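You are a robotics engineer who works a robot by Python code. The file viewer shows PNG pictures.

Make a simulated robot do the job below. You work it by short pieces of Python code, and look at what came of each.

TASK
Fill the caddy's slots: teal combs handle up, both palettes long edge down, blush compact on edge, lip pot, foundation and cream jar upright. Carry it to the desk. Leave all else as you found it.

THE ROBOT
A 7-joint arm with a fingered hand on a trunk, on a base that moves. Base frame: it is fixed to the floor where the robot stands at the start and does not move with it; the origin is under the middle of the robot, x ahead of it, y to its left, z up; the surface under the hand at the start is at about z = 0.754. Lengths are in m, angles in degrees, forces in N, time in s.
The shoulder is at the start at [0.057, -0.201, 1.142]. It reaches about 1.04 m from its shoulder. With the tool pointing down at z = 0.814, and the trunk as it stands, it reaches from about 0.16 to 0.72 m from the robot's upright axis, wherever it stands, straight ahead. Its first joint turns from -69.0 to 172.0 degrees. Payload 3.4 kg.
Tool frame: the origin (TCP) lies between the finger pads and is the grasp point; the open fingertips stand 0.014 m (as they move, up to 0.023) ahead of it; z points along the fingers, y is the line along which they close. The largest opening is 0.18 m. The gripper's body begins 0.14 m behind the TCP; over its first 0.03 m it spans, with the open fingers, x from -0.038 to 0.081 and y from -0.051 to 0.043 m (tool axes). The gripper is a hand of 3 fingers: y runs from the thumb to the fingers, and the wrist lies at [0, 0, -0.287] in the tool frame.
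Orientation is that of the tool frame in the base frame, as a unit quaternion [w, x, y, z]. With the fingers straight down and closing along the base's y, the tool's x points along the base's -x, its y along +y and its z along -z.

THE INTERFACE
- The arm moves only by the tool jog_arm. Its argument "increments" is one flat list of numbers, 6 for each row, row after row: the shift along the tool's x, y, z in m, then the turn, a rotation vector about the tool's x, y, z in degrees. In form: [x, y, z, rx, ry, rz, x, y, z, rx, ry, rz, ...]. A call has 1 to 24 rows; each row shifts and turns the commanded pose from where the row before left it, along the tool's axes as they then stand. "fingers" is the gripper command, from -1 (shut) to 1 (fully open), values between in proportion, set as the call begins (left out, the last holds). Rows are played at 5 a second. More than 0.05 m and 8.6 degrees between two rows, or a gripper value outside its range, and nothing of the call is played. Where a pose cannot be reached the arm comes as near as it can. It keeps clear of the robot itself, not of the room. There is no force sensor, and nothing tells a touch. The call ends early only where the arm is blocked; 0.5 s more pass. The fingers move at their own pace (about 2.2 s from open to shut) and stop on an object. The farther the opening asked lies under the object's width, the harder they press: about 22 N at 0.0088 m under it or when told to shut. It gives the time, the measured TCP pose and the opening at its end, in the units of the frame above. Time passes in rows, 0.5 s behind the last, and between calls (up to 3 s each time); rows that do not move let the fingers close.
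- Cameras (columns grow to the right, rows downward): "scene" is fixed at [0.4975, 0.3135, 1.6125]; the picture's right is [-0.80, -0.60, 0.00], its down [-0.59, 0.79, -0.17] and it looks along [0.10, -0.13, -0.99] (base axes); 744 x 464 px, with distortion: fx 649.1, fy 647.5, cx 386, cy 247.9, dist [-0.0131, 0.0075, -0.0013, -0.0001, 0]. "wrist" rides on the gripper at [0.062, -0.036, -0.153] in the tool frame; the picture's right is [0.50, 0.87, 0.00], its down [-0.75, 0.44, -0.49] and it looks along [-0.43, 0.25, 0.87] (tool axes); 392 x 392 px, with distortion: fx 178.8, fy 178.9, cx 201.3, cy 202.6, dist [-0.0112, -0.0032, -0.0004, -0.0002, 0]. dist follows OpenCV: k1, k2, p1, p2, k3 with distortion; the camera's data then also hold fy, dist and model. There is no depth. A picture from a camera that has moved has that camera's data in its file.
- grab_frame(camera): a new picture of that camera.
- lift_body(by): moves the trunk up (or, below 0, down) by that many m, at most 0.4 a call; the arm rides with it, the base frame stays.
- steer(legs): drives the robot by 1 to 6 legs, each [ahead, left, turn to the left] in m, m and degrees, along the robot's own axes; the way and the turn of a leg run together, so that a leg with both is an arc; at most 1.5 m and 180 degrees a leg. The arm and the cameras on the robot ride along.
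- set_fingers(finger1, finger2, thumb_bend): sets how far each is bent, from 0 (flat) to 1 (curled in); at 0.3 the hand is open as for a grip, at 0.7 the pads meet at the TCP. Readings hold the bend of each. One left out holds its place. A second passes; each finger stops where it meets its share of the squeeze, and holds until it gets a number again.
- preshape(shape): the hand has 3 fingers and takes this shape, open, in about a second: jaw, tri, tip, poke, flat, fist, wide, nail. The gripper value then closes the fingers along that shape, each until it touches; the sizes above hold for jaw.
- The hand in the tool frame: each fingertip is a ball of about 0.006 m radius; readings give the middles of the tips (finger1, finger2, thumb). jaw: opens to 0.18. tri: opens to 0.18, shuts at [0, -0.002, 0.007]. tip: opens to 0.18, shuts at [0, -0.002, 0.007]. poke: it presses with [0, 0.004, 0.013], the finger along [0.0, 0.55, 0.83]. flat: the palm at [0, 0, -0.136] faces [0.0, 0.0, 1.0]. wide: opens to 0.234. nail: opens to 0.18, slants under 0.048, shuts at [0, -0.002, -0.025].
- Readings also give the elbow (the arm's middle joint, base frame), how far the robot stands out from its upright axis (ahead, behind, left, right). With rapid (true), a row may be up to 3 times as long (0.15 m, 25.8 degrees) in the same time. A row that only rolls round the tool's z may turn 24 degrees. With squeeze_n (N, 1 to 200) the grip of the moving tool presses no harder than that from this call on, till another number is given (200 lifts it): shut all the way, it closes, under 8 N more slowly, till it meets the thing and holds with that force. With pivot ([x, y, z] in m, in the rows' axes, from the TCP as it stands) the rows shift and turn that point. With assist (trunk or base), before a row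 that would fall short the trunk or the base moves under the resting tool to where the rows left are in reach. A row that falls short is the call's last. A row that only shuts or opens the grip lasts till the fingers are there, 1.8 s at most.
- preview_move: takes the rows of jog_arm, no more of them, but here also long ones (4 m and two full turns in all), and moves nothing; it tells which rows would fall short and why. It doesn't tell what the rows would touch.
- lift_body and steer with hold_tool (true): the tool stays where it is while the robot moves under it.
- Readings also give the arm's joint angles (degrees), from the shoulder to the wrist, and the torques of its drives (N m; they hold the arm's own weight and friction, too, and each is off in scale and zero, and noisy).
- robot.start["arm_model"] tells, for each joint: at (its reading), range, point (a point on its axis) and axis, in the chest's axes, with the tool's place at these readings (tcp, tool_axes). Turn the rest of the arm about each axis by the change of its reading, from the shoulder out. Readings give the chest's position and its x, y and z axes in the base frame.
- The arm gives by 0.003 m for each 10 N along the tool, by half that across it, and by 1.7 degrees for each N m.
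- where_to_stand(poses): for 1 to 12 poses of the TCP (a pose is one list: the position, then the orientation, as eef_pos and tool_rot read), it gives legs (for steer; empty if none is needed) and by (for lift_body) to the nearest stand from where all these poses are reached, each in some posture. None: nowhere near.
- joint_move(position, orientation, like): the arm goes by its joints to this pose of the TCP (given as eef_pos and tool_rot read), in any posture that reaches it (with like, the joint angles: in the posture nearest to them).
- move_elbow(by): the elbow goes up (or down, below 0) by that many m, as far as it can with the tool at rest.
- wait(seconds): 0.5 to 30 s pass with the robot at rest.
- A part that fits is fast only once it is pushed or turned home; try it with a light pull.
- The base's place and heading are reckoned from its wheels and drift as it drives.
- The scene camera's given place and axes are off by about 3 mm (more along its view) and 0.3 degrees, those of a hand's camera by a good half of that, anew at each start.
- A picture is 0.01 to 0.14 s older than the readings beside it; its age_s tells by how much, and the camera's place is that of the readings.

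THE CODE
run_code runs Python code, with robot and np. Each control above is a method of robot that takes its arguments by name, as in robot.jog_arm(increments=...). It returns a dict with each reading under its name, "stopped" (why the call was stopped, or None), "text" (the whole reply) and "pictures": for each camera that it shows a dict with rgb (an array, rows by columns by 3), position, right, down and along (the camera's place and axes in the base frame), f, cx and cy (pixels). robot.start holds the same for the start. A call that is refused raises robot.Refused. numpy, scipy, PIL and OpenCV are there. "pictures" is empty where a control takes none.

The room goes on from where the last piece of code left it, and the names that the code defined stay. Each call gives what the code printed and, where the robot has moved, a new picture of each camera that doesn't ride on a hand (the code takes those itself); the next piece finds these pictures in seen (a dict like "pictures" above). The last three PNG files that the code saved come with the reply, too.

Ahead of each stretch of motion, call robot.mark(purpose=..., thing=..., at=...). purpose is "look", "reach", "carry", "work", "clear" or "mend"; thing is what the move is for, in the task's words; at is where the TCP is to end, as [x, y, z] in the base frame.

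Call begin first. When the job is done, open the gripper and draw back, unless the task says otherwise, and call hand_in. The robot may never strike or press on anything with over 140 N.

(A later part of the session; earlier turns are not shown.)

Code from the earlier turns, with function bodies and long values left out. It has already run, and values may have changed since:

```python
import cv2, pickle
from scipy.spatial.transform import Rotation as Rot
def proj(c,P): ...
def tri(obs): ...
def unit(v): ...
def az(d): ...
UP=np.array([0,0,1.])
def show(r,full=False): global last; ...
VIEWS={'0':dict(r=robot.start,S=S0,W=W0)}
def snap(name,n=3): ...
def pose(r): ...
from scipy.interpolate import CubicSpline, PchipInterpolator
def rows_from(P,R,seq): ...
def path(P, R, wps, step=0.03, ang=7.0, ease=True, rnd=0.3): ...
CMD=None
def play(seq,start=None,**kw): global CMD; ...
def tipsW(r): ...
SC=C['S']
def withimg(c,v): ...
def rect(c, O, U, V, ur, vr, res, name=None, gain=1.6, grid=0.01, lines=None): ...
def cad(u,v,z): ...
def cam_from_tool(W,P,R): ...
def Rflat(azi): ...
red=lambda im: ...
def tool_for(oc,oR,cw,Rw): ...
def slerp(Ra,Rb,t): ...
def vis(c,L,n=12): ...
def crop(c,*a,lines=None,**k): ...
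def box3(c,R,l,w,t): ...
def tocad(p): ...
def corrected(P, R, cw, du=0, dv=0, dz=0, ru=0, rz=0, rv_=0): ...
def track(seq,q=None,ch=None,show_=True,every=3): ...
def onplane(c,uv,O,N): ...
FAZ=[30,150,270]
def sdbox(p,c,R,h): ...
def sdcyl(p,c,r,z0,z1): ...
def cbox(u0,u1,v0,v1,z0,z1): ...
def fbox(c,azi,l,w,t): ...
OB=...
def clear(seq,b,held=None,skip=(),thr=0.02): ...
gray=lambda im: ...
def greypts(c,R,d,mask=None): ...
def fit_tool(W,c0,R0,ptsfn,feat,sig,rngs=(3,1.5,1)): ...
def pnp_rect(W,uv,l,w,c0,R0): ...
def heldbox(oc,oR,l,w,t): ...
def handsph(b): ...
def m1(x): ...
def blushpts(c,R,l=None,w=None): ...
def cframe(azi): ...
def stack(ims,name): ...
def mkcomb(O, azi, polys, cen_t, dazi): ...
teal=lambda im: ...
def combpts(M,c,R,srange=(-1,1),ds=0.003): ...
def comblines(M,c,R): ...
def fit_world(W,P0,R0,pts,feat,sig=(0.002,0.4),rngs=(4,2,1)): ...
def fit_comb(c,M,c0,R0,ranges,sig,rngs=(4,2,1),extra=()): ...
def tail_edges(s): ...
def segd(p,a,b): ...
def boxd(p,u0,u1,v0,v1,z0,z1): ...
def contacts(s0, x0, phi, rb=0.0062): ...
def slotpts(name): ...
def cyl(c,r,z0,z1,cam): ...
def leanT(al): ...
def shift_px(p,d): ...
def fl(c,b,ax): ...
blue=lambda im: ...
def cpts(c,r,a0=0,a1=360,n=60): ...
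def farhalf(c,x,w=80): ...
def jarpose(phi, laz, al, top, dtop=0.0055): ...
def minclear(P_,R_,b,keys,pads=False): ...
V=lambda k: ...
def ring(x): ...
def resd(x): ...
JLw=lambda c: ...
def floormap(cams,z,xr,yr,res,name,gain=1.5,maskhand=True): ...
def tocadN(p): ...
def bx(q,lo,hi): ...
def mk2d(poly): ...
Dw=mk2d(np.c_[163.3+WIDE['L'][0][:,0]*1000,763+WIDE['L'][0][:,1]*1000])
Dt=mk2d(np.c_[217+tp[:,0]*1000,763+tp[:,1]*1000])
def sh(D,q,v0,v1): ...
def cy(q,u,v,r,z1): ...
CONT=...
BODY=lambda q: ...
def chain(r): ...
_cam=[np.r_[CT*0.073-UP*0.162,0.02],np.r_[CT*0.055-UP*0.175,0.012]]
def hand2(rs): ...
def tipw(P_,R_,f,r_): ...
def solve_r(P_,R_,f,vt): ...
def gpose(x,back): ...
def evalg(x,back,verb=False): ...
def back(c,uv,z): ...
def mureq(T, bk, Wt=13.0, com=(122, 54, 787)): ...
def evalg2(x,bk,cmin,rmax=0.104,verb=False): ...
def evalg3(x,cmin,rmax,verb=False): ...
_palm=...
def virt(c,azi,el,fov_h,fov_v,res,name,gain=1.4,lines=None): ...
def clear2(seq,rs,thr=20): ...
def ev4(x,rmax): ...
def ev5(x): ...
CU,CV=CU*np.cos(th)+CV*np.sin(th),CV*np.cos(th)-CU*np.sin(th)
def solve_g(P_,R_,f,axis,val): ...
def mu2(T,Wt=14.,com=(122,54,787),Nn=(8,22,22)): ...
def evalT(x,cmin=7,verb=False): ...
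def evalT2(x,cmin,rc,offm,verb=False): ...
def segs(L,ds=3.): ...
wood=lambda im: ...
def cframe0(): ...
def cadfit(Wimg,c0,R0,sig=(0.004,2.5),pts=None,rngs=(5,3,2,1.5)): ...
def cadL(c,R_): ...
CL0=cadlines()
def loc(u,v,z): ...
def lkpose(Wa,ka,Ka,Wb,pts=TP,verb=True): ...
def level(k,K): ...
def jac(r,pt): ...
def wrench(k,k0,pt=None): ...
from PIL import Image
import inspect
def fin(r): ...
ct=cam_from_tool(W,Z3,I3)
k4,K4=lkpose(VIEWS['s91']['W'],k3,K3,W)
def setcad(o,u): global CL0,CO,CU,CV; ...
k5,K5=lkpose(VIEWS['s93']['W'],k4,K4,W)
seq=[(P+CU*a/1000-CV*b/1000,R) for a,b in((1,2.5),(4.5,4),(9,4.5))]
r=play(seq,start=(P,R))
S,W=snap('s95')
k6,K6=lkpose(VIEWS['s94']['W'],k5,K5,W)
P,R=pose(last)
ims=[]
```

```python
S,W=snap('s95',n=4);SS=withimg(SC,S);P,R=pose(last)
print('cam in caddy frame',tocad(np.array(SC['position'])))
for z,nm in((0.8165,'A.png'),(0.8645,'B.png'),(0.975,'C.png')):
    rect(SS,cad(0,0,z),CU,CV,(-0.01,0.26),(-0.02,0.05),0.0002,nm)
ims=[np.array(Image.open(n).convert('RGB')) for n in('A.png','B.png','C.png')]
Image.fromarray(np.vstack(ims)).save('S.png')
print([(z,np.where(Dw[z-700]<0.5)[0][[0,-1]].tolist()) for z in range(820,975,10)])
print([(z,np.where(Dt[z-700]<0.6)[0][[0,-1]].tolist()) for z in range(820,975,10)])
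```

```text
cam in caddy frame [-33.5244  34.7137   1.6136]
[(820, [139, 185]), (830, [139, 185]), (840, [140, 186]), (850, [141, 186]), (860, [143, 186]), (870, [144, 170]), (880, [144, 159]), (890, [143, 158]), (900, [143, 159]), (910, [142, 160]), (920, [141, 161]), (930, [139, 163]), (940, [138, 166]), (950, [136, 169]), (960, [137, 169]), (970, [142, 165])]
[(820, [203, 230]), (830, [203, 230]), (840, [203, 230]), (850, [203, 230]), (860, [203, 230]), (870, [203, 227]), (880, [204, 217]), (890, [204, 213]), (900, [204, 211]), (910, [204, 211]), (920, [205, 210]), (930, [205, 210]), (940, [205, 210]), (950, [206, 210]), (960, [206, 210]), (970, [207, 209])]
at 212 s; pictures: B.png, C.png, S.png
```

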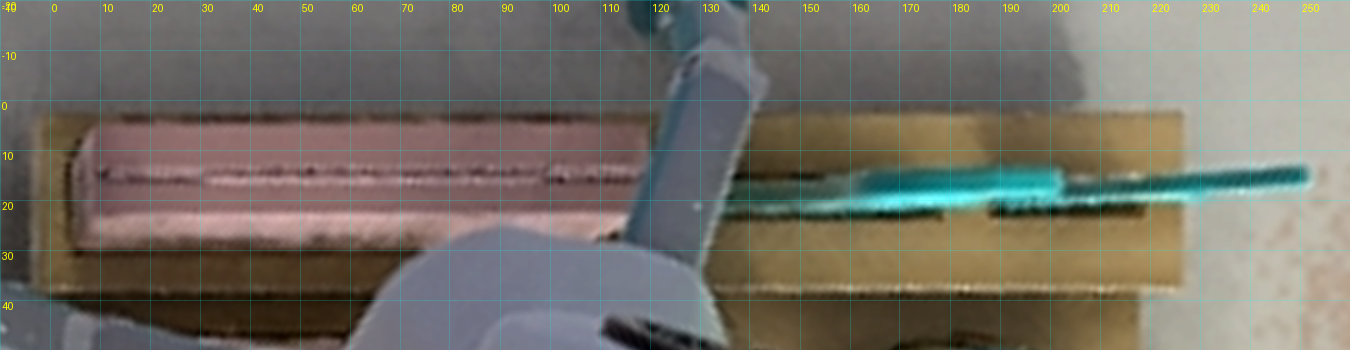

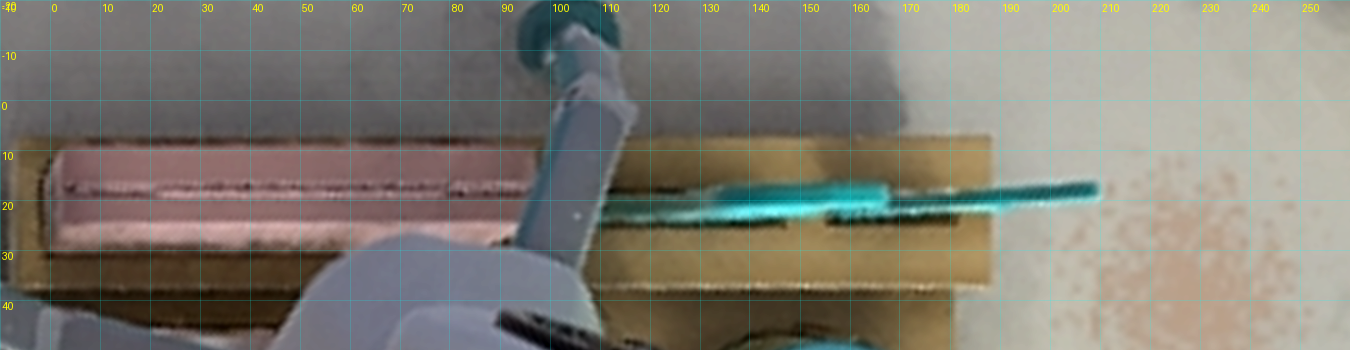

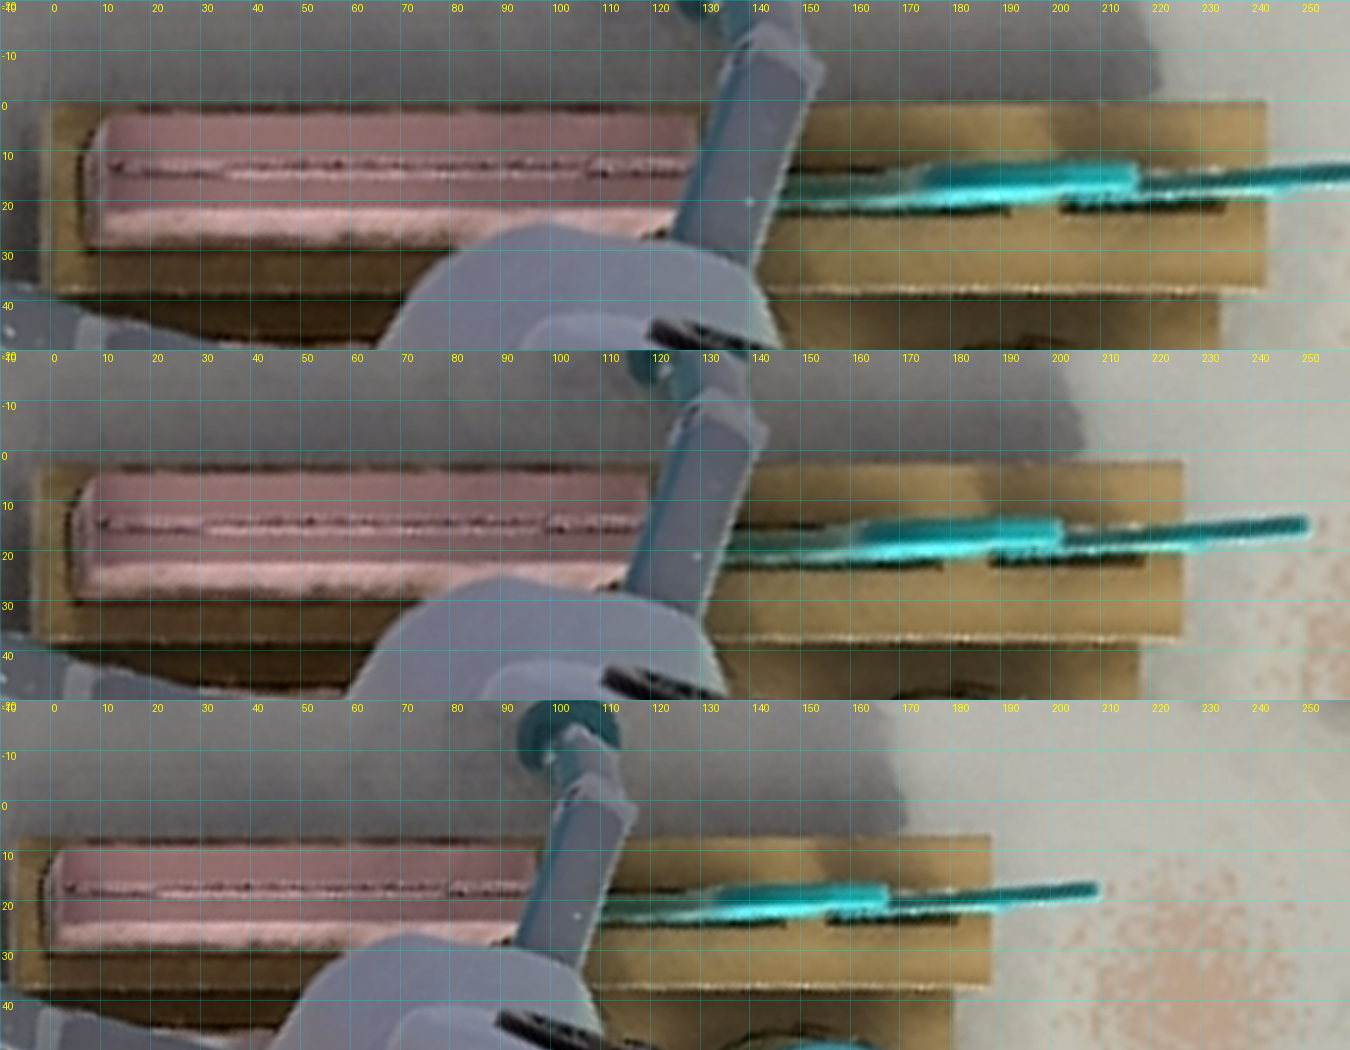

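```python
from scipy.optimize import minimize
MCP=np.array([0.026,-0.145])
def chainT(r,z=None):
    if z is None: z=np.interp(r,[0.096,0.105,0.1155,0.124],[0.007,0.002,-0.005,-0.009])
    t=np.array([r,z]);d=t-MCP;L=np.linalg.norm(d);L1,L2=0.082,0.088
    a=(L1**2-L2**2+L**2)/(2*L);h=np.sqrt(max(L1**2-a*a,0));e=d/L;p=MCP+a*e+h*np.array([e[1],-e[0]])
    return t,t+(p-t)*0.43,p,MCP
def ch(f,r): return chainT(r) if f==2 else chain(r)
def hand3(rs):
    S_=[];N=[]
    for f,r_ in enumerate(rs):
        t,d,p,m=[az(FAZ[f])*x[0]+UP*x[1] for x in ch(f,r_)]
        for s in(0,0.25,0.5,0.75,1):S_.append(np.r_[t+(d-t)*s,0.006]);N.append('dist%d'%f)
        for s in np.linspace(0.125,1,8):S_.append(np.r_[d+(p-d)*s,0.0065 if s<0.9 else 0.008]);N.append('mid%d'%f)
        for s in np.linspace(0.1,1,10):S_.append(np.r_[p+(m-p)*s,0.008]);N.append('prox%d'%f)
    return np.array(S_+_palm+_cam),N+['palm']*len(_palm)+['cam']*2
CONT['pink']=lambda q:bx(np.c_[q[:,0],q[:,1]+0.055*(np.minimum(q[:,2],864.5)-864.5),q[:,2]],(8,4,780),(119.5,22.5,864.5))
CONT['wide']=lambda q:sh(Dw,q,16,21.5)
def bodyd(q):
    return np.minimum(bx(q,(0,0.3,755),(242.6,118.5,789)),bx(q,(0,0.3,755),(242.6,38,816.5)))
def capsule(P_,R_,f,r_):
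    c=ch(f,r_);t,d=[P_+R_@(az(FAZ[f])*x[0]+UP*x[1]) for x in c[:2]];return tocadN(t+(d-t)*np.linspace(0,1,39)[:,None])
def touch(P_,R_,f):
    r_=0.11 if f==2 else 0.05;d_=(R_@az(FAZ[f]))@CV*1000
    for i in range(7):
        q=capsule(P_,R_,f,r_);top=789 if f==2 else 816.5;m=q[:,2]<=top+1;m[0]=True
        g=(q[m,1]-118.5 if f==2 else 0.3-q[m,1]);j=g.argmin();e=g[j]-4.5
        r_=float(np.clip(r_-e/abs(d_),0.012,0.135))
    c=q[m][j].copy();ax=unit(q[-1]-q[0]);n=np.array([0,-1. if f==2 else 1.,0])
    if j>0: n=unit(np.cross(np.cross(ax,[0,0,0])+np.array([1.,0,0]),ax));n*=np.sign(n[1])*(-1 if f==2 else 1)
    c[1]=118.5 if f==2 else 0.3
    dl=np.degrees(np.arctan2((-1 if f==2 else 1)*ax[1],ax[2]))
    return r_,c,n,q[0],dl
def muG(C,Nv,com,Wt=14.):
    C=np.array(C)-com;A=np.zeros((6,6));b=np.zeros(6);b[2]=Wt;Nn=(11,11,22.)
    for i in range(3):
        n=np.array([0,np.sign(Nv[i][1])*Nn[i],0]);b[:3]-=n;b[3:]-=np.cross(C[i],n)
        for j,e in enumerate(([1,0,0],[0,0,1])):A[:3,2*i+j]=np.array(e)*Nn[i];A[3:,2*i+j]=np.cross(C[i],e)*Nn[i]
    m=np.linalg.lstsq(A,b,rcond=None)[0].reshape(3,2);o=[]
    for i in range(3):
        F=unit(np.array([m[i,0],np.sign(Nv[i][1]),m[i,1]]));o.append(np.tan(np.arccos(F@Nv[i])))
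    return np.array(o)
def evalR(x,verb=False,play_=dict(pink=-3,wide=2),rtmax=0.116):
    P_,R_=gpose(x,False);T=[touch(P_,R_,f) for f in range(3)];rs=[t[0] for t in T];tp=np.array([t[3] for t in T])
    pen=max(0,764-tp[:,2].min())+max(0,tp[2,2]-772)+sum(max(0,tp[f,2]-803) for f in(0,1))+max(0,rs[2]-rtmax)*1000+sum(max(0,0.026-r_)*1000 for r_ in rs[:2])
    S_,N=hand3(rs);q=tocadN(S_[:,:3]@R_.T+P_);o={}
    for k,g in CONT.items():
        d=g(q)-S_[:,3]*1000;o[k]=(round(float(d.min()),2),N[d.argmin()]);pen+=0.5*max(0,play_.get(k,4)-d.min())
    mu=np.max([muG([t[1] for t in T],[t[2] for t in T],(u,54,787)) for u in(118,128)],0)
    if verb:print(np.round(x,1),'r',np.round(rs,3),'mu',mu.round(2),'delta',[round(t[4],1) for t in T],'pen',round(pen,1),'\n tips',tp.round(1).tolist(),'contact z',[round(t[1][2]) for t in T],'\n',{k:v for k,v in o.items() if v[0]<15});return rs
    return mu.max()+0.05*pen
evalR([124,17,797,20,0,0],True);evalR([124,17,797,-20,0,0],True)
```

```text
[124  17 797  20   0   0] r [0.041 0.041 0.112] mu [0.15 0.18 0.76] delta [np.float64(1.5), np.float64(1.5), np.float64(-0.5)] pen 5.0 
 tips [[88.4, -4.7, 797.5], [159.6, -4.7, 797.5], [124.0, 123.0, 761.2]] contact z [817, 817, 761] 
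 {'pink': (-7.38, 'mid0'), 'wide': (3.6, 'mid1'), 'tail': (11.09, 'mid1')}
[124  17 797 -20   0   0] r [0.05  0.05  0.114] mu [0.93 0.9  0.2 ] delta [np.float64(-35.6), np.float64(-35.6), np.float64(40.4)] pen 68.1 
 tips [[80.5, -4.2, 781.8], [167.5, -4.2, 781.8], [124.0, 123.0, 840.1]] contact z [782, 782, 840] 
 {'pink': (6.75, 'dist0'), 'wide': (7.04, 'prox2'), 'fou': (13.99, 'mid2')}
at 212 s; pictures: none, as the robot has not moved
```

```python
import time
t0=time.time()
def prm(y):
    # y: u, finger r, finger tip z, lean, side lean, yaw
    R_=gpose([0,0,0,y[3],y[4],y[5]],False)[1];t=chain(y[1]/1000)[0];m=R_@np.array([0,t[0]*0.5,t[1]])
    c=tocad(cad(y[0],-4.3,y[2]/1000)-m);return [c[0],c[1],c[2]*1000,y[3],y[4],y[5]]
for lam in(12,14,16,18):
    for rf in(36,48):
        evalR(prm([124,rf,764+(118+9)*np.tan(np.radians(lam))-11,lam,0,0]),True)
print(time.time()-t0)
```

```text
[124.   14.8 783.1  12.    0.    0. ] r [0.036 0.036 0.114] mu [0.55 0.51 0.36] delta [np.float64(-8.3), np.float64(-8.3), np.float64(8.2)] pen 6.3 
 tips [[93.0, -4.2, 780.0], [155.0, -4.2, 780.0], [124.0, 126.8, 763.2]] contact z [780, 780, 790] 
 {'pink': (-0.79, 'mid0'), 'wide': (-9.0, 'palm')}
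[124.   20.6 781.9  12.    0.    0. ] r [0.048 0.048 0.108] mu [0.52 0.49 0.33] delta [np.float64(-4.3), np.float64(-4.3), np.float64(6.4)] pen 11.3 
 tips [[82.6, -4.2, 780.0], [165.4, -4.2, 780.0], [124.0, 126.3, 759.4]] contact z [780, 780, 789] 
 {'pink': (-5.48, 'mid0'), 'wide': (-9.0, 'palm'), 'tail': (10.5, 'mid1')}
[124.   14.9 787.1  14.    0.    0. ] r [0.036 0.036 0.113] mu [0.52 0.47 0.36] delta [np.float64(-6.3), np.float64(-6.3), np.float64(6.1)] pen 6.3 
 tips [[93.0, -4.2, 784.6], [155.0, -4.2, 784.6], [124.0, 125.9, 763.2]] contact z [785, 785, 790] 
 {'pink': (-1.63, 'mid0'), 'wide': (-9.0, 'palm'), 'tail': (13.52, 'mid1')}
[124.   20.7 785.7  14.    0.    0. ] r [0.048 0.048 0.108] mu [0.48 0.45 0.33] delta [np.float64(-2.3), np.float64(-2.3), np.float64(4.3)] pen 9.0 
 tips [[82.6, -4.2, 784.6], [165.4, -4.2, 784.6], [124.0, 125.3, 759.4]] contact z [785, 785, 789] 
 {'pink': (-5.74, 'mid0'), 'wide': (-4.14, 'palm'), 'tail': (9.43, 'mid1')}
[124.   14.9 791.2  16.    0.    0. ] r [0.036 0.036 0.113] mu [0.47 0.43 0.37] delta [np.float64(-4.3), np.float64(-4.3), np.float64(4.0)] pen 4.1 
 tips [[93.0, -4.2, 789.4], [155.0, -4.2, 789.4], [124.0, 124.8, 763.4]] contact z [789, 789, 789] 
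 {'pink': (-2.65, 'mid0'), 'wide': (-4.85, 'palm'), 'tail': (12.38, 'mid1')}
[124.   20.7 789.5  16.    0.    0. ] r [0.048 0.048 0.108] mu [0.44 0.41 0.33] delta [np.float64(-0.3), np.float64(-0.3), np.float64(2.3)] pen 7.6 
 tips [[82.6, -4.2, 789.4], [165.4, -4.2, 789.4], [124.0, 124.2, 759.7]] contact z [789, 789, 790] 
 {'pink': (-6.9, 'mid0'), 'wide': (-0.69, 'palm'), 'tail': (8.87, 'mid1')}
[124.   15.  795.4  18.    0.    0. ] r [0.036 0.036 0.113] mu [0.43 0.39 0.37] delta [np.float64(-2.3), np.float64(-2.3), np.float64(2.1)] pen 2.8 
 tips [[93.0, -4.2, 794.2], [155.0, -4.2, 794.2], [124.0, 123.9, 763.7]] contact z [794, 794, 790] 
 {'pink': (-4.5, 'mid0'), 'wide': (-1.6, 'palm'), 'tail': (12.29, 'mid1')}
[124.   20.7 793.5  18.    0.    0. ] r [0.05  0.05  0.108] mu [0.23 0.2  0.53] delta [np.float64(2.3), np.float64(2.3), np.float64(0.3)] pen 6.1 
 tips [[81.0, -5.1, 794.5], [167.0, -5.1, 794.5], [124.0, 123.2, 760.1]] contact z [817, 817, 790] 
 {'pink': (-7.38, 'mid0'), 'wide': (3.28, 'mid1'), 'tail': (9.27, 'mid1')}
0.21855378150939941
at 212 s; pictures: none, as the robot has not moved
```

```python
def hand4(rs):
    S_,N=hand3(rs);ex=[];n=[]
    for f,r_ in enumerate(rs):
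        t,d=ch(f,r_)[:2];e=unit(t-d);o=np.array([e[1],-e[0]])
        for s in(0.005,0.012):
            c=t-e*s+o*0.006;ex.append(np.r_[az(FAZ[f])*c[0]+UP*c[1],0.012]);n.append('cap%d'%f)
    return np.vstack([S_,ex]),N+n
def clear4(seq,rs,thr=14,verb=True,table=True):
    S_,N=hand4(rs);best={}
    p=np.concatenate([S_[:,:3]@R_.T+P_ for P_,R_ in seq]);q=tocadN(p);rad=np.tile(S_[:,3],len(seq))*1000
    ds={k:g(q) for k,g in CONT.items()};ds['body']=bodyd(q)
    if table: ds['table']=OB['table'](p)*1000;ds['wall']=OB['wall'](p)*1000;ds['mirror']=OB['mirror'](p)*1000
    for k,d in ds.items():
        d=d-rad;j=d.argmin();best[k]=(round(float(d[j]),1),int(j//len(S_)),N[j%len(S_)])
    if verb:print({k:v for k,v in best.items() if v[0]<thr})
    return best
def dense(P_,R_,seq,n=4):
    o=[]
    for P2,R2 in seq:
        o+=[(P_+(P2-P_)*s,slerp(R_,R2,s)) for s in np.arange(1,n+1)/n];P_,R_=P2,R2
    return o
XR=prm([124,35,797.5,18.5,0,0]);rsR=evalR(XR,True);PR,RR=gpose(XR,False)
P,R=pose(last)
x0=np.r_[tocad(P)*[1,1,1000],np.degrees(Rot.from_matrix(R@gpose([0]*6,False)[1].T).as_rotvec())@np.c_[CU,CV,UP]];print(x0.round(1))
WD=[0.124]*3
clear4([(PR,RR)],WD);clear4([(P,R)],WD);clear4([(PR,RR)],[0.05,0.05,0.124]);clear4([(PR,RR)],rsR)
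def mk(y):
    w=[gpose(y[i:i+6],False) for i in(0,6,12)]+[(PR+CU*0.003+CV*0.004+UP*0.004,RR)]
    return path(P,R,w,step=0.028,ang=6)
def cost(y):
    s=dense(P,R,mk(y),2);b=clear4(s[1:],WD,verb=False,table=False)
    L=np.sum(np.linalg.norm(np.diff([P]+[a for a,_ in s],axis=0),axis=1))
    return sum(max(0,(7 if k!='body' else 4)-v[0])**1.5 for k,v in b.items())+L*30+0.0005*np.sum((y-y0)**2)
y0=np.array([92,42,865,8,3,17, 115,32,905,14,1,8, 134,23,870,18.5,0,0.])
s=minimize(cost,y0,method='Powell',options=dict(maxfev=900,xtol=0.3,ftol=0.003));y=s.x;print(s.fun,y.reshape(3,6).round(1))
seq=mk(y);clear4(dense(P,R,seq),WD);clear4(dense(P,R,seq[:4]),[0.115,0.095,0.092]);print(len(seq))
print(robot.preview_move(increments=rows_from(P,R,seq))['text'])
```

```text
[124.   14.5 798.6  18.5   0.    0. ] r [0.035 0.035 0.114] mu [0.4  0.36 0.39] delta [np.float64(-2.0), np.float64(-2.0), np.float64(1.7)] pen 2.0 
 tips [[93.9, -4.2, 797.5], [154.1, -4.2, 797.5], [124.0, 123.7, 766.1]] contact z [797, 797, 789] 
 {'pink': (-4.15, 'mid0'), 'wide': (-0.83, 'palm'), 'tail': (12.81, 'mid1')}
[ 92.2  49.3 783.8   5.9   3.4  23.3]
{'wide': (-0.8, 0, 'palm'), 'tail': (-0.3, 0, 'prox1'), 'body': (7.8, 0, 'dist2'), 'table': (7.6, 0, 'cap2')}
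{'wide': (8.4, 0, 'prox1')}
{'pink': (-1.7, 0, 'mid0'), 'wide': (-0.8, 0, 'palm'), 'tail': (9.9, 0, 'mid1'), 'body': (2.6, 0, 'cap1'), 'table': (7.6, 0, 'cap2')}
{'pink': (-4.2, 0, 'mid0'), 'wide': (-0.8, 0, 'palm'), 'tail': (12.8, 0, 'mid1'), 'body': (-3.9, 0, 'cap1'), 'table': (5.3, 0, 'cap2')}
54.30764619693342 [[ 90.8  37.  860.4   6.4   4.   17.4]
 [119.7  29.3 870.9  12.3   2.   10.6]
 [131.6  26.1 870.7  17.    0.5  11.8]]
{'wide': (2.7, 35, 'palm'), 'tail': (-4.5, 33, 'prox1'), 'body': (11.9, 35, 'dist2'), 'table': (11.6, 35, 'cap2')}
{'wide': (3.3, 15, 'prox1'), 'body': (6.0, 2, 'cap2'), 'table': (13.9, 0, 'cap2')}
9
every row is in reach
fingertips at the last pose, as now bent (base frame): [[0.569, 0.25, 0.82], [0.558, 0.081, 0.81], [0.437, 0.158, 0.767]]
at 212 s; pictures: scene
```

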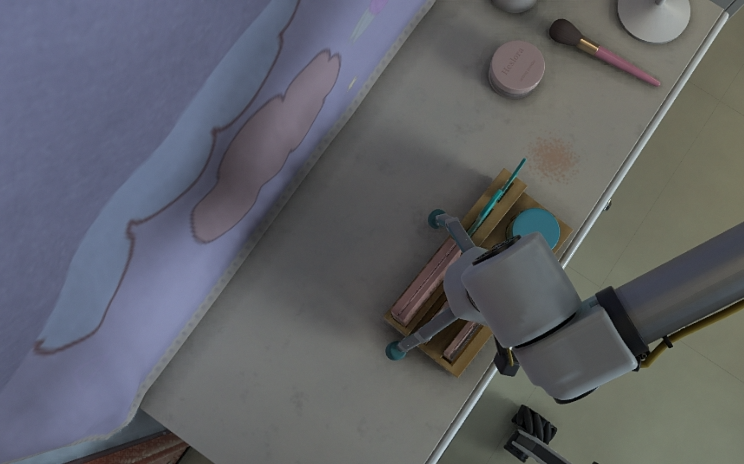

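```python
CONT['tail']=lambda q:sh(Dt,q,15.5,22)
XR=[124,16,798.3,18.5,0,0];rsR=evalR(XR,True);PR,RR=gpose(XR,False)
XA=[123,20,802,18.5,0,0];PA,RA=gpose(XA,False);clear4([(PA,RA)],WD)
def mk(y):
    w=[gpose(y[i:i+6],False) for i in(0,6,12)]+[(PA,RA)]
    return path(P,R,w,step=0.026,ang=6)
def cost(y):
    s=dense(P,R,mk(y),2);b=clear4(s[1:-1],WD,verb=False,table=False)
    L=np.sum(np.linalg.norm(np.diff([P]+[a for a,_ in s],axis=0),axis=1))
    return sum(max(0,(8 if k!='body' else 4)-v[0])**1.5 for k,v in b.items())+L*20+0.002*np.sum((y-y0)**2)
y0=np.array([90,42,865,8,3,19, 112,30,895,14,1,9, 126,22,860,18.5,0,1.])
s=minimize(cost,y0,method='Powell',options=dict(maxfev=1200,xtol=0.3,ftol=0.003));y=s.x;print(s.fun,y.reshape(3,6).round(1))
seq=mk(y);print(len(seq))
for i,(a,b) in enumerate(seq):
    print(i,(tocad(a)*[1,1,1000]).round(0),end=' ');clear4(dense(*(seq[i-1] if i else (P,R)),[(a,b)]),WD)
clear4(dense(P,R,seq[:3]),[0.115,0.095,0.092])
```

```text
[124.   16.  798.3  18.5   0.    0. ] r [0.038 0.038 0.112] mu [0.39 0.35 0.38] delta [np.float64(-1.1), np.float64(-1.1), np.float64(1.2)] pen 1.8 
 tips [[91.2, -4.2, 797.7], [156.8, -4.2, 797.7], [124.0, 123.5, 765.4]] contact z [798, 798, 789] 
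 {'pink': (-5.14, 'mid0'), 'wide': (0.57, 'palm'), 'tail': (13.41, 'mid1')}
{'pink': (13.3, 0, 'mid0'), 'wide': (4.4, 0, 'palm'), 'tail': (0.8, 0, 'prox1'), 'body': (13.3, 0, 'dist2'), 'table': (11.0, 0, 'cap2')}
36.892541557461904 [[ 88.8  41.4 863.3   8.4   2.7  18.9]
 [111.5  30.3 894.3  13.8   1.2   9.1]
 [124.2  23.1 859.4  18.9   0.8   1.4]]
10
0 [ 91.  49. 802.] {'wide': (6.6, 3, 'prox1')}
1 [ 89.  46. 828.] {'wide': (2.5, 3, 'prox1')}
2 [ 89.  43. 851.] {'wide': (2.2, 0, 'prox1')}
3 [ 91.  40. 872.] {'wide': (5.4, 0, 'prox1')}
4 [105.  33. 891.] {'wide': (12.7, 0, 'prox1')}
5 [117.  28. 889.] {}
6 [124.  23. 862.] {'wide': (10.7, 3, 'prox1'), 'tail': (1.6, 3, 'mid1')}
7 [124.  21. 838.] {'wide': (2.5, 3, 'prox1'), 'tail': (0.9, 3, 'mid1')}
8 [123.  20. 813.] {'wide': (2.2, 0, 'prox1'), 'tail': (0.9, 3, 'prox1')}
9 [123.  20. 802.] {'pink': (13.3, 3, 'mid0'), 'wide': (4.4, 3, 'palm'), 'tail': (0.8, 0, 'prox1'), 'body': (13.3, 3, 'dist2'), 'table': (11.0, 3, 'cap2')}
{'wide': (2.7, 10, 'prox1'), 'body': (6.7, 1, 'cap2'), 'table': (12.6, 0, 'cap2')}
at 212 s; pictures: none, as the robot has not moved
```

```python
XA=[119.5,19,802,18.5,0,1.5];PA,RA=gpose(XA,False);clear4([(PA,RA)],WD)
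S4,N4=hand4(WD)
def dists(seq,S_=S4):
    p=np.concatenate([S_[:,:3]@R_.T+P_ for P_,R_ in seq]);q=tocadN(p);rad=np.tile(S_[:,3],len(seq))*1000
    return np.array([(g(q)-rad).reshape(len(seq),-1).min(1) for g in list(CONT.values())+[bodyd]])
def curve(y,n=40):
    X=np.vstack([x0,y.reshape(-1,6),XA]);s=np.linspace(0,1,len(X));f=PchipInterpolator(s,X);return f(np.linspace(0,1,n))
def cost(y):
    X=curve(y);d=dists([gpose(x,False) for x in X[2:]])
    return np.mean((np.maximum(0,8-d)**2).sum(0))*10+0.02*np.linalg.norm(np.diff(X*[1,1,1,3,3,3],axis=0),axis=1).sum()+0.0004*np.sum((np.diff(np.vstack([x0,y.reshape(-1,6),XA])*[1,1,1,3,3,3],2,axis=0))**2)
y0=np.array([84,46,835,7,3,22, 88,40,880,10,3,20, 128,30,895,16,1,16, 141,26,855,18.5,0,14, 132,22,825,18.5,0,7.])
s=minimize(cost,y0,method='L-BFGS-B',options=dict(maxfun=4000,eps=0.2));y=s.x;print(s.fun,y.reshape(-1,6).round(1))
X=curve(y,200);L=np.r_[0,np.cumsum(np.maximum(np.linalg.norm(np.diff(X[:,:3],axis=0),axis=1)/24,np.linalg.norm(np.diff(X[:,3:],axis=0),axis=1)/5))]
n=int(np.ceil(L[-1]))+1;w=np.ones(n);w[0]=0.5;w[-1]=0.4;w[-2]=0.8;uu=np.cumsum(w)/w.sum()*L[-1]
XS=np.array([np.interp(uu,L,X[:,j]) for j in range(6)]).T;seq=[gpose(x,False) for x in XS]
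for i,(a,b) in enumerate(seq):
    print(i,XS[i].round(0),end=' ');clear4(dense(*(seq[i-1] if i else (P,R)),[(a,b)]),WD,thr=10)
clear4(dense(P,R,seq[:3]),[0.115,0.095,0.092])
```

```text
{'pink': (11.8, 0, 'mid0'), 'wide': (1.5, 0, 'prox1'), 'tail': (5.6, 0, 'mid1'), 'body': (12.3, 0, 'dist2'), 'table': (11.0, 0, 'cap2')}
35.725816072996174 [[ 84.   45.9 835.3   6.9   3.1  21.9]
 [ 89.6  39.9 879.6  10.6   3.   19.7]
 [126.8  30.1 892.7  12.1   1.3  16.1]
 [136.   16.3 868.1  12.9  -5.5  15.9]
 [ 99.9  22.9 837.   23.1 -20.3  16.5]]
0 [ 89.  49. 795.   6.   3.  23.] {'wide': (8.6, 0, 'prox1')}
1 [ 85.  47. 818.   6.   3.  22.] {'wide': (9.8, 0, 'prox1')}
2 [ 84.  45. 841.   7.   3.  22.] {'wide': (8.1, 3, 'prox1')}
3 [ 86.  43. 864.   9.   3.  21.] {'wide': (7.9, 0, 'prox1')}
4 [ 94.  38. 884.  11.   3.  19.] {}
5 [116.  34. 891.  12.   2.  17.] {}
6 [132.  23. 886.  12.  -1.  16.] {}
7 [136.  16. 868.  13.  -6.  16.] {}
8 [129.  18. 860.  15. -10.  16.] {}
9 [119.  19. 854.  18. -14.  16.] {'tail': (7.5, 3, 'prox1')}
10 [108.  21. 847.  21. -18.  16.] {'wide': (7.0, 3, 'prox1'), 'tail': (7.2, 3, 'prox1')}
11 [100.  23. 832.  23. -20.  16.] {'wide': (5.4, 1, 'palm'), 'tail': (7.4, 0, 'prox1')}
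12 [103.  22. 822.  23. -16.  13.] {'wide': (8.2, 0, 'palm'), 'tail': (7.8, 3, 'prox1')}
13 [106.  22. 816.  22. -12.  10.] {'pink': (9.2, 3, 'cap0'), 'wide': (7.6, 3, 'prox1'), 'tail': (6.9, 3, 'prox1')}
14 [110.  21. 811.  21.  -9.   7.] {'pink': (7.5, 2, 'cap0'), 'wide': (6.4, 3, 'prox1'), 'tail': (6.4, 3, 'prox1')}
15 [114.  20. 807.  20.  -5.   5.] {'pink': (9.2, 0, 'cap0'), 'wide': (4.6, 3, 'prox1'), 'tail': (5.6, 3, 'prox1')}
16 [118.  19. 804.  19.  -2.   2.] {'wide': (2.6, 3, 'prox1'), 'tail': (5.6, 1, 'prox1')}
17 [120.  19. 802.  18.   0.   2.] {'wide': (1.5, 3, 'prox1'), 'tail': (5.6, 3, 'mid1')}
{'wide': (9.0, 11, 'prox1'), 'body': (6.5, 2, 'cap2'), 'table': (11.2, 0, 'cap2')}
at 212 s; pictures: none, as the robot has not moved
```

```python
RD_=[0.078,0.066,0.124]
XA=[124,19,800.5,18.5,0,0];PA,RA=gpose(XA,False)
w1=[gpose(x,False) for x in([84.5,46,832,7,3,22],[89,41,878,10.5,3,18],[116,31,899,15,1,8],[133,24,893,18.5,0,2])]
seq1=path(P,R,w1,step=0.026,ang=6)
for i,(a,b) in enumerate(seq1):
    print(i,(tocad(a)*[1,1,1000]).round(0),end=' ');clear4(dense(*(seq1[i-1] if i else (P,R)),[(a,b)]),WD,thr=12)
for rr in([0.1,0.095,0.124],RD_):clear4([seq1[-1]],rr)
w2=[gpose(x,False) for x in([134,24,850,18.5,0,2],[129,21.5,820,18.5,0,1],XA)]
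seq2=path(*seq1[-1],w2,step=0.024,ang=6)
for i,(a,b) in enumerate(seq2):
    print(i,(tocad(a)*[1,1,1000]).round(0),end=' ');clear4(dense(*(seq2[i-1] if i else seq1[-1]),[(a,b)]),RD_,thr=12)
print(robot.preview_move(increments=rows_from(P,R,seq1+seq2))['text'])
```

```text
0 [ 88.  48. 798.] {'wide': (8.7, 0, 'prox1')}
1 [ 85.  47. 823.] {'wide': (8.9, 3, 'prox1')}
2 [ 85.  45. 849.] {'wide': (6.0, 2, 'prox1')}
3 [ 88.  42. 874.] {'wide': (7.2, 0, 'prox1')}
4 [ 97.  38. 889.] {}
5 [113.  32. 899.] {}
6 [127.  26. 897.] {}
7 [133.  24. 893.] {}
{'tail': (3.6, 0, 'mid1')}
{'tail': (3.8, 0, 'mid1')}
0 [134.  24. 879.] {'tail': (0.5, 3, 'mid1')}
1 [134.  24. 855.] {'pink': (6.9, 3, 'cap0'), 'wide': (7.5, 3, 'prox1'), 'tail': (-0.6, 3, 'mid1')}
2 [132.  23. 832.] {'pink': (5.9, 0, 'cap0'), 'wide': (5.5, 1, 'prox1'), 'tail': (-0.1, 0, 'mid1')}
3 [127.  20. 809.] {'pink': (2.4, 3, 'mid0'), 'wide': (4.3, 3, 'palm'), 'tail': (1.7, 0, 'mid1'), 'body': (4.8, 3, 'cap1')}
4 [124.  19. 800.] {'pink': (0.3, 3, 'mid0'), 'wide': (3.4, 3, 'palm'), 'tail': (6.0, 0, 'mid1'), 'body': (4.4, 2, 'cap1'), 'table': (9.5, 3, 'cap2')}
every row is in reach
fingertips at the last pose, as now bent (base frame): [[0.568, 0.253, 0.818], [0.558, 0.084, 0.808], [0.436, 0.161, 0.765]]
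at 212 s; pictures: scene
```

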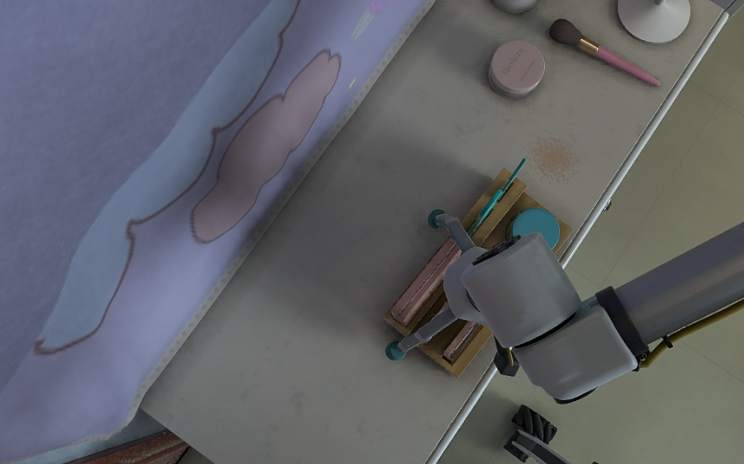

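```python
RD_=[0.078,0.057,0.124];res=[]
for u in range(122,140,2):
    for v in(20,22,24):
        for yw in(0,3,6,9):
            b=clear4([gpose([u,v,z,18.5,0,yw],False) for z in(890,875,860,850,840)],RD_,verb=False,table=False)
            res.append((min(x[0] for x in b.values()),u,v,yw,b['wide'][0],b['tail'][0],b['pink'][0]))
res.sort(reverse=True);print(res[:6])
_,ub,vb,yb=res[0][:4]
w1=[gpose(x,False) for x in([83.5,46,832,7,3,22],[88,41,878,10.5,3,18],[115,31,899,15,1,10],[ub,vb,893,18.5,0,yb])]
seq1=path(P,R,w1,step=0.026,ang=6);clear4(dense(P,R,seq1),WD)
robot.mark(purpose='mend',thing='caddy',at=[float(x) for x in PR])
r=play(seq1,start=CMD,fingers=1)
print(fin(r))
r=robot.set_fingers(finger1=0.38,finger2=0.475);show(r);print(fin(r),r['joint torques'])
S,W=snap('s96');SS=withimg(SC,S);P,R=pose(last);Wc=cam_from_tool(W,P,R)
def ovl(c,lines,name,sc=3,gain=1.5,box=None):
    im=c['rgb'];o=np.zeros(2)
    if box is not None: im=im[box[1]:box[3],box[0]:box[2]];o=np.array(box[:2])
    im=np.clip(cv2.resize(im,None,fx=sc,fy=sc,interpolation=cv2.INTER_CUBIC)*float(gain),0,255).astype(np.uint8)
    for L in lines:
        L=np.array(L);L=np.concatenate([np.linspace(L[i],L[i+1],6) for i in range(len(L)-1)])
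        if ((L-np.array(c['position']))@np.array(c['along'])>0.02).all(): cv2.polylines(im,[((proj(c,L)+0.5-o)*sc).astype(np.int32)],False,(0,255,0),1)
    Image.fromarray(im).save(name)
ovl(Wc,CL0,'W.png');ovl(SS,CL0,'S.png',4,box=(340,130,640,400))
```

```text
[(3.9, 138, 20, 6, 4.0, 3.9, 4.1), (3.3, 132, 24, 3, 3.6, 3.3, 4.2), (3.2, 128, 24, 0, 3.2, 4.9, 8.1), (3.0, 130, 24, 0, 4.4, 3.0, 8.1), (2.9, 130, 22, 0, 2.9, 3.4, 10.1), (2.8, 136, 20, 3, 4.0, 2.8, 8.1)]
{'wide': (6.9, 12, 'prox1')}
t 214.4 pos [0.5076, 0.1472, 0.8935] q [0.115, 0.674, 0.72, 0.114] w 0.2329 stopped None
  joints [90.9, 62.9, -104.8, 121.8, 64.0, -67.9, 61.2] elbow [0.1553, -0.1041, 1.2358] base [-0.0745, 0.4254, -0.1]
  bend [0.11, 0.12, 0.31] tips [[0.1065, 0.061, -0.0103], [-0.1064, 0.0611, -0.0091], [-0.0002, -0.125, -0.0084]]
  err mm [-0.8  1.4  0.5] deg [ 0.29 -0.15  0.09] rows 8
r 122.7 l -0.4 z-10.3 | r 122.7 l  0.3 z -9.1 | r 125.0 l -0.2 z -8.4
t 215.9 pos [0.5077, 0.1479, 0.8931] q [0.115, 0.674, 0.721, 0.113] w 0.1632 stopped None
  joints [90.9, 62.8, -104.9, 121.8, 63.8, -67.9, 61.3] elbow [0.157, -0.1027, 1.2357] base [-0.0745, 0.4254, -0.1]
  bend [0.38, 0.46, 0.31] tips [[0.0681, 0.0384, 0.0075], [-0.0521, 0.0299, 0.0088], [-0.0002, -0.125, -0.0084]]
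r  78.2 l -0.8 z  7.5 | r  60.1 l  0.2 z  8.8 | r 125.0 l -0.2 z -8.4 [19.64, -0.64, 12.35, 0.3, -0.88, 0.31, -0.02]
at 216 s; pictures: scene, W.png, S.png
```

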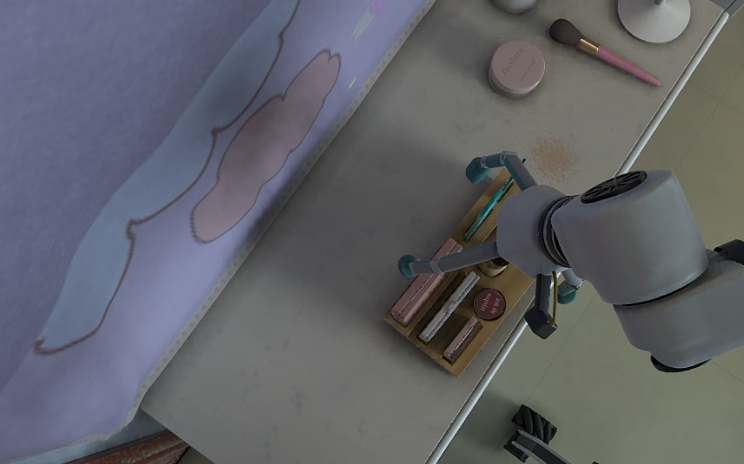

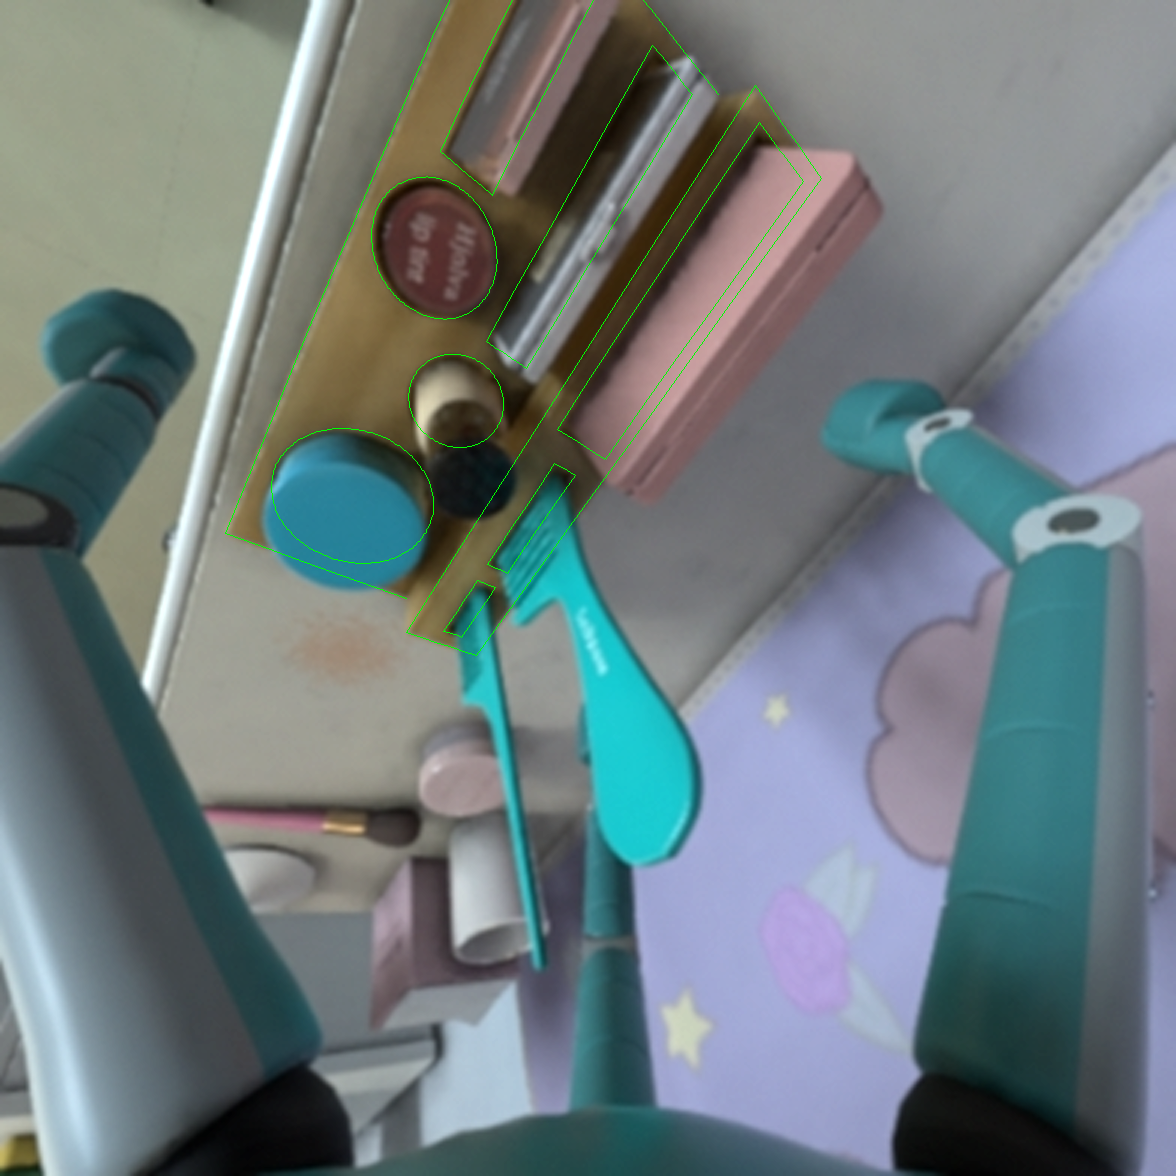

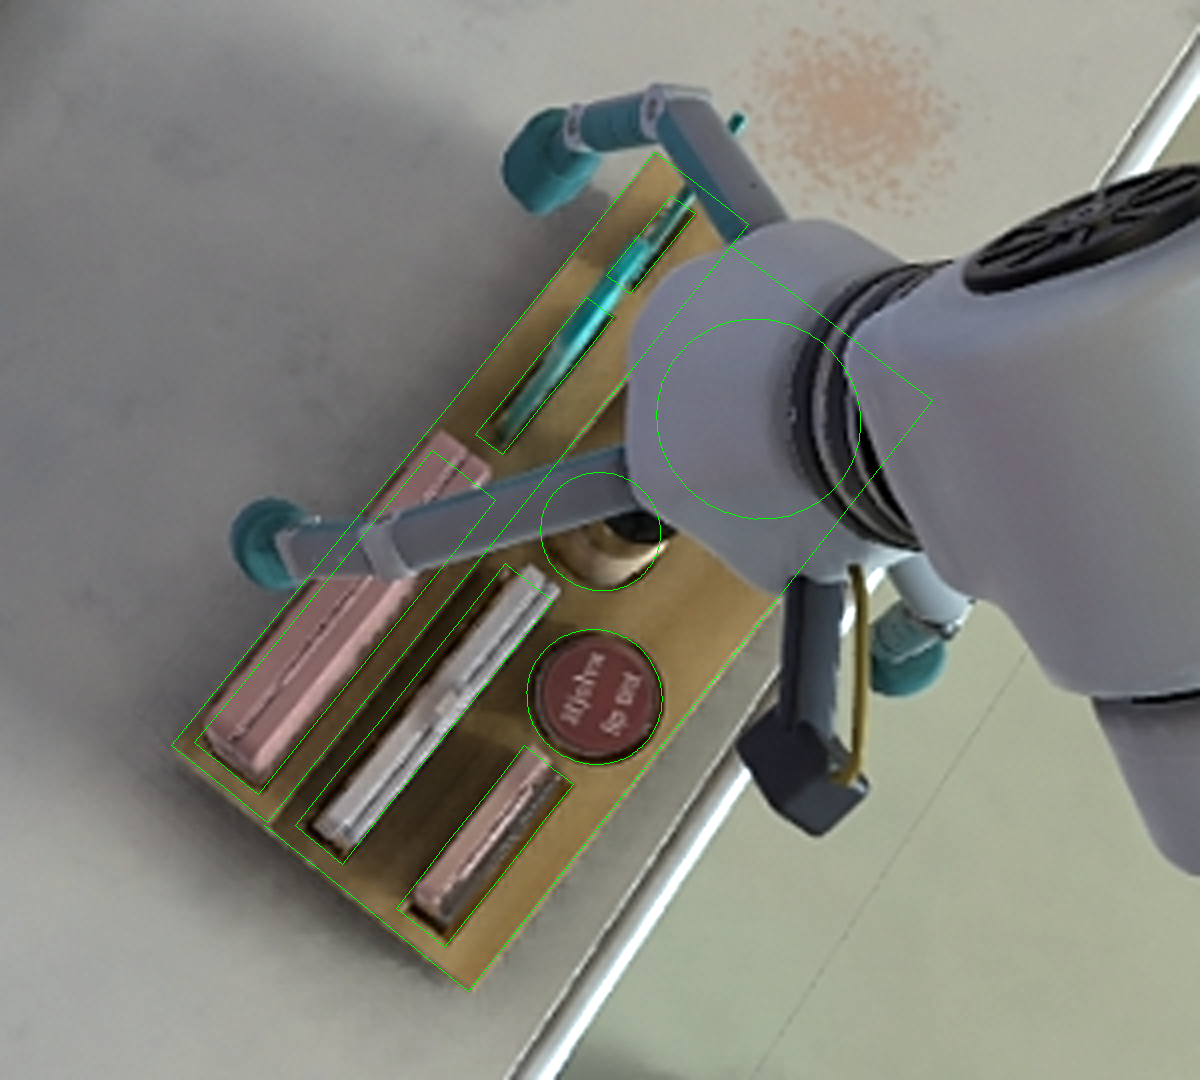

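```python
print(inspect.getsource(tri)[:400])
sp=lambda x,y:np.array([x/4+340-0.5,y/4+130-0.5]);wp=lambda x,y:np.array([x/3-0.5,y/3-0.5])
try:
    t=tri(SS,sp(739,116),Wc,wp(540,968));print('tail tip',t, tocad(t[0] if isinstance(t,tuple) else t))
    t=tri(SS,sp(680,104),Wc,wp(610,945));print('f2 PIP',t, tocad(t[0] if isinstance(t,tuple) else t))
except Exception as e: print(e)
print('model PIP',tocad(P+R@(az(150)*chain(0.060)[2][0]+UP*chain(0.060)[2][1])))
I=rect(Wc,cad(0,20,1.0),CU,-UP,(0.09,0.25),(0,0.2),0.0002,None,gain=1.2)
im=np.array(I.convert('RGB'))
for D in(Dw,Dt):
    cs,_=cv2.findContours((D<0.6).astype(np.uint8),cv2.RETR_EXTERNAL,cv2.CHAIN_APPROX_NONE)
    for c in cs:
        c=c[:,0].astype(float);cv2.polylines(im,[np.c_[(c[:,0]-90)*5,(1000-(c[:,1]+700))*5].astype(np.int32)],True,(255,0,0),1)
Image.fromarray(im).save('W.png')
```

```text
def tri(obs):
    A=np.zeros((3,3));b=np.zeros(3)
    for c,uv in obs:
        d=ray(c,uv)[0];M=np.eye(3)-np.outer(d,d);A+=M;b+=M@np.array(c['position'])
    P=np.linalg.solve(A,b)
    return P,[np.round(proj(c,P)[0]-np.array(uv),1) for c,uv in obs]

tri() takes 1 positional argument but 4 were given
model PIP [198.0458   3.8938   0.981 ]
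at 216 s; pictures: W.png
```

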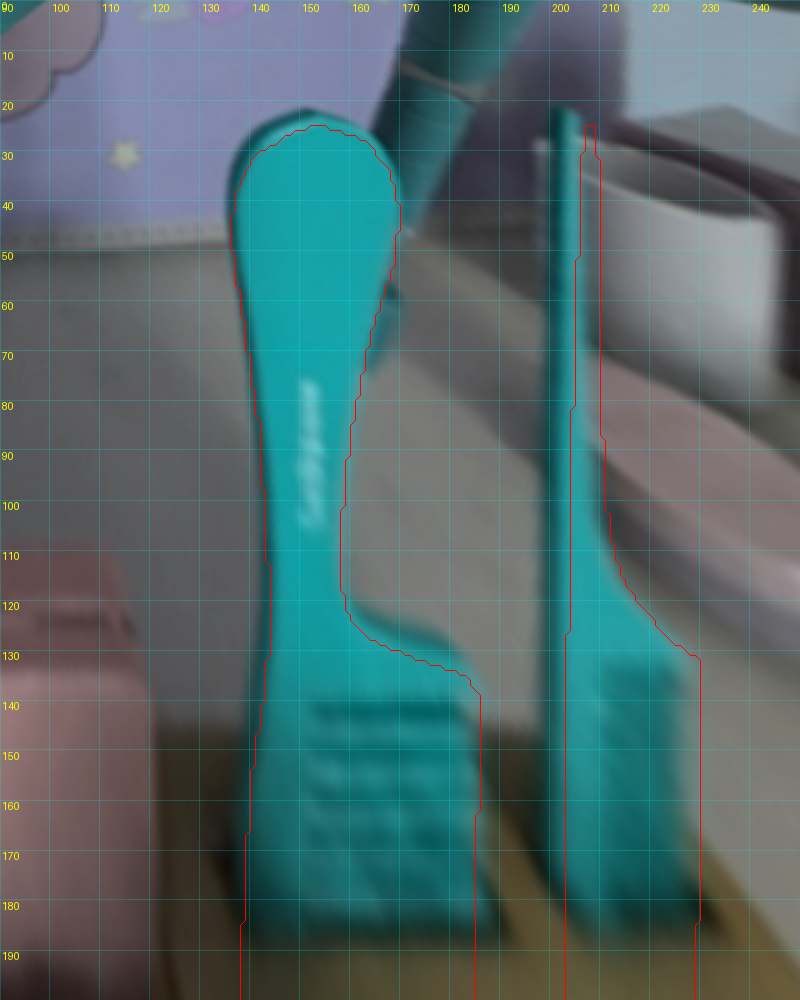

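```python
for obs in([(SS,sp(739,116)),(Wc,wp(540,968))],[(SS,sp(680,104)),(Wc,wp(610,945))]):
    t=tri(obs);print(tocad(t[0]),t[1])
RD_=[0.078,0.060,0.124]
XA=[124,18.5,800,18.5,0,0];PA,RA=gpose(XA,False)
w2=[gpose(x,False) for x in([137.5,20,870,18.5,0,6],[137,20,842,18.5,0,5.5],[130,19.5,817,18.5,0,2.5],XA)]
seq2=path(P,R,w2,step=0.02,ang=6)
for i,(a,b) in enumerate(seq2):
    print(i,(tocad(a)*[1,1,1000]).round(0),end=' ');clear4(dense(*(seq2[i-1] if i else (P,R)),[(a,b)]),RD_,thr=12)
r=play(seq2,start=(P,R));print(fin(r),r['joint torques'])
S,W=snap('s97');SS=withimg(SC,S);P,R=pose(last);Wc=cam_from_tool(W,P,R);print(tocadN(tipsW(r)).round(1))
ovl(Wc,CL0,'W.png');ovl(SS,CL0,'S.png',4,box=(340,130,640,400))
```

```text
[207.9265  17.4048   0.9765] [array([-0.5,  0. ]), array([-0.7,  0.4])]
[199.5219   2.5477   0.976 ] [array([-2.5,  0.5]), array([-2.8,  1.9])]
0 [137.  20. 882.] {'tail': (5.9, 3, 'prox1')}
1 [137.  20. 863.] {'pink': (7.2, 3, 'cap0'), 'wide': (9.3, 3, 'prox1'), 'tail': (4.8, 3, 'prox1')}
2 [137.  20. 844.] {'pink': (4.6, 2, 'cap0'), 'wide': (3.6, 3, 'prox1'), 'tail': (4.0, 3, 'prox1')}
3 [133.  20. 825.] {'pink': (5.4, 3, 'dist0'), 'wide': (2.9, 2, 'prox1'), 'tail': (4.4, 0, 'prox1'), 'body': (11.3, 3, 'cap1')}
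4 [127.  19. 807.] {'pink': (1.6, 3, 'mid0'), 'wide': (3.0, 3, 'palm'), 'tail': (5.2, 0, 'mid1'), 'body': (3.6, 3, 'cap1')}
5 [124.  18. 800.] {'pink': (0.6, 3, 'mid0'), 'wide': (2.8, 2, 'palm'), 'tail': (7.7, 0, 'mid1'), 'body': (2.7, 3, 'cap1'), 'table': (9.0, 3, 'cap2')}
t 217.7 pos [0.5102, 0.1574, 0.8001] q [0.116, 0.712, 0.684, 0.112] w 0.1632 stopped None
  joints [81.4, 57.8, -108.2, 115.8, 52.7, -61.8, 72.7] elbow [0.1777, -0.0869, 1.1945] base [-0.0745, 0.4254, -0.1]
  bend [0.38, 0.47, 0.31] tips [[0.0681, 0.0384, 0.0075], [-0.0514, 0.0289, 0.0075], [-0.0002, -0.125, -0.0084]]
  err mm [-0.3 -2.3  0.1] deg [ 0.04 -0.05  0.02] rows 6
r  78.2 l -0.8 z  7.5 | r  59.0 l  0.7 z  7.5 | r 125.0 l -0.2 z -8.4 [20.08, 0.97, 11.96, 1.41, -0.74, 0.18, 0.04]
[[ 58.2 -20.1 805.3]
 [177.7 -11.1 802.1]
 [126.5 139.9 768.3]]
at 218 s; pictures: scene, W.png, S.png
```

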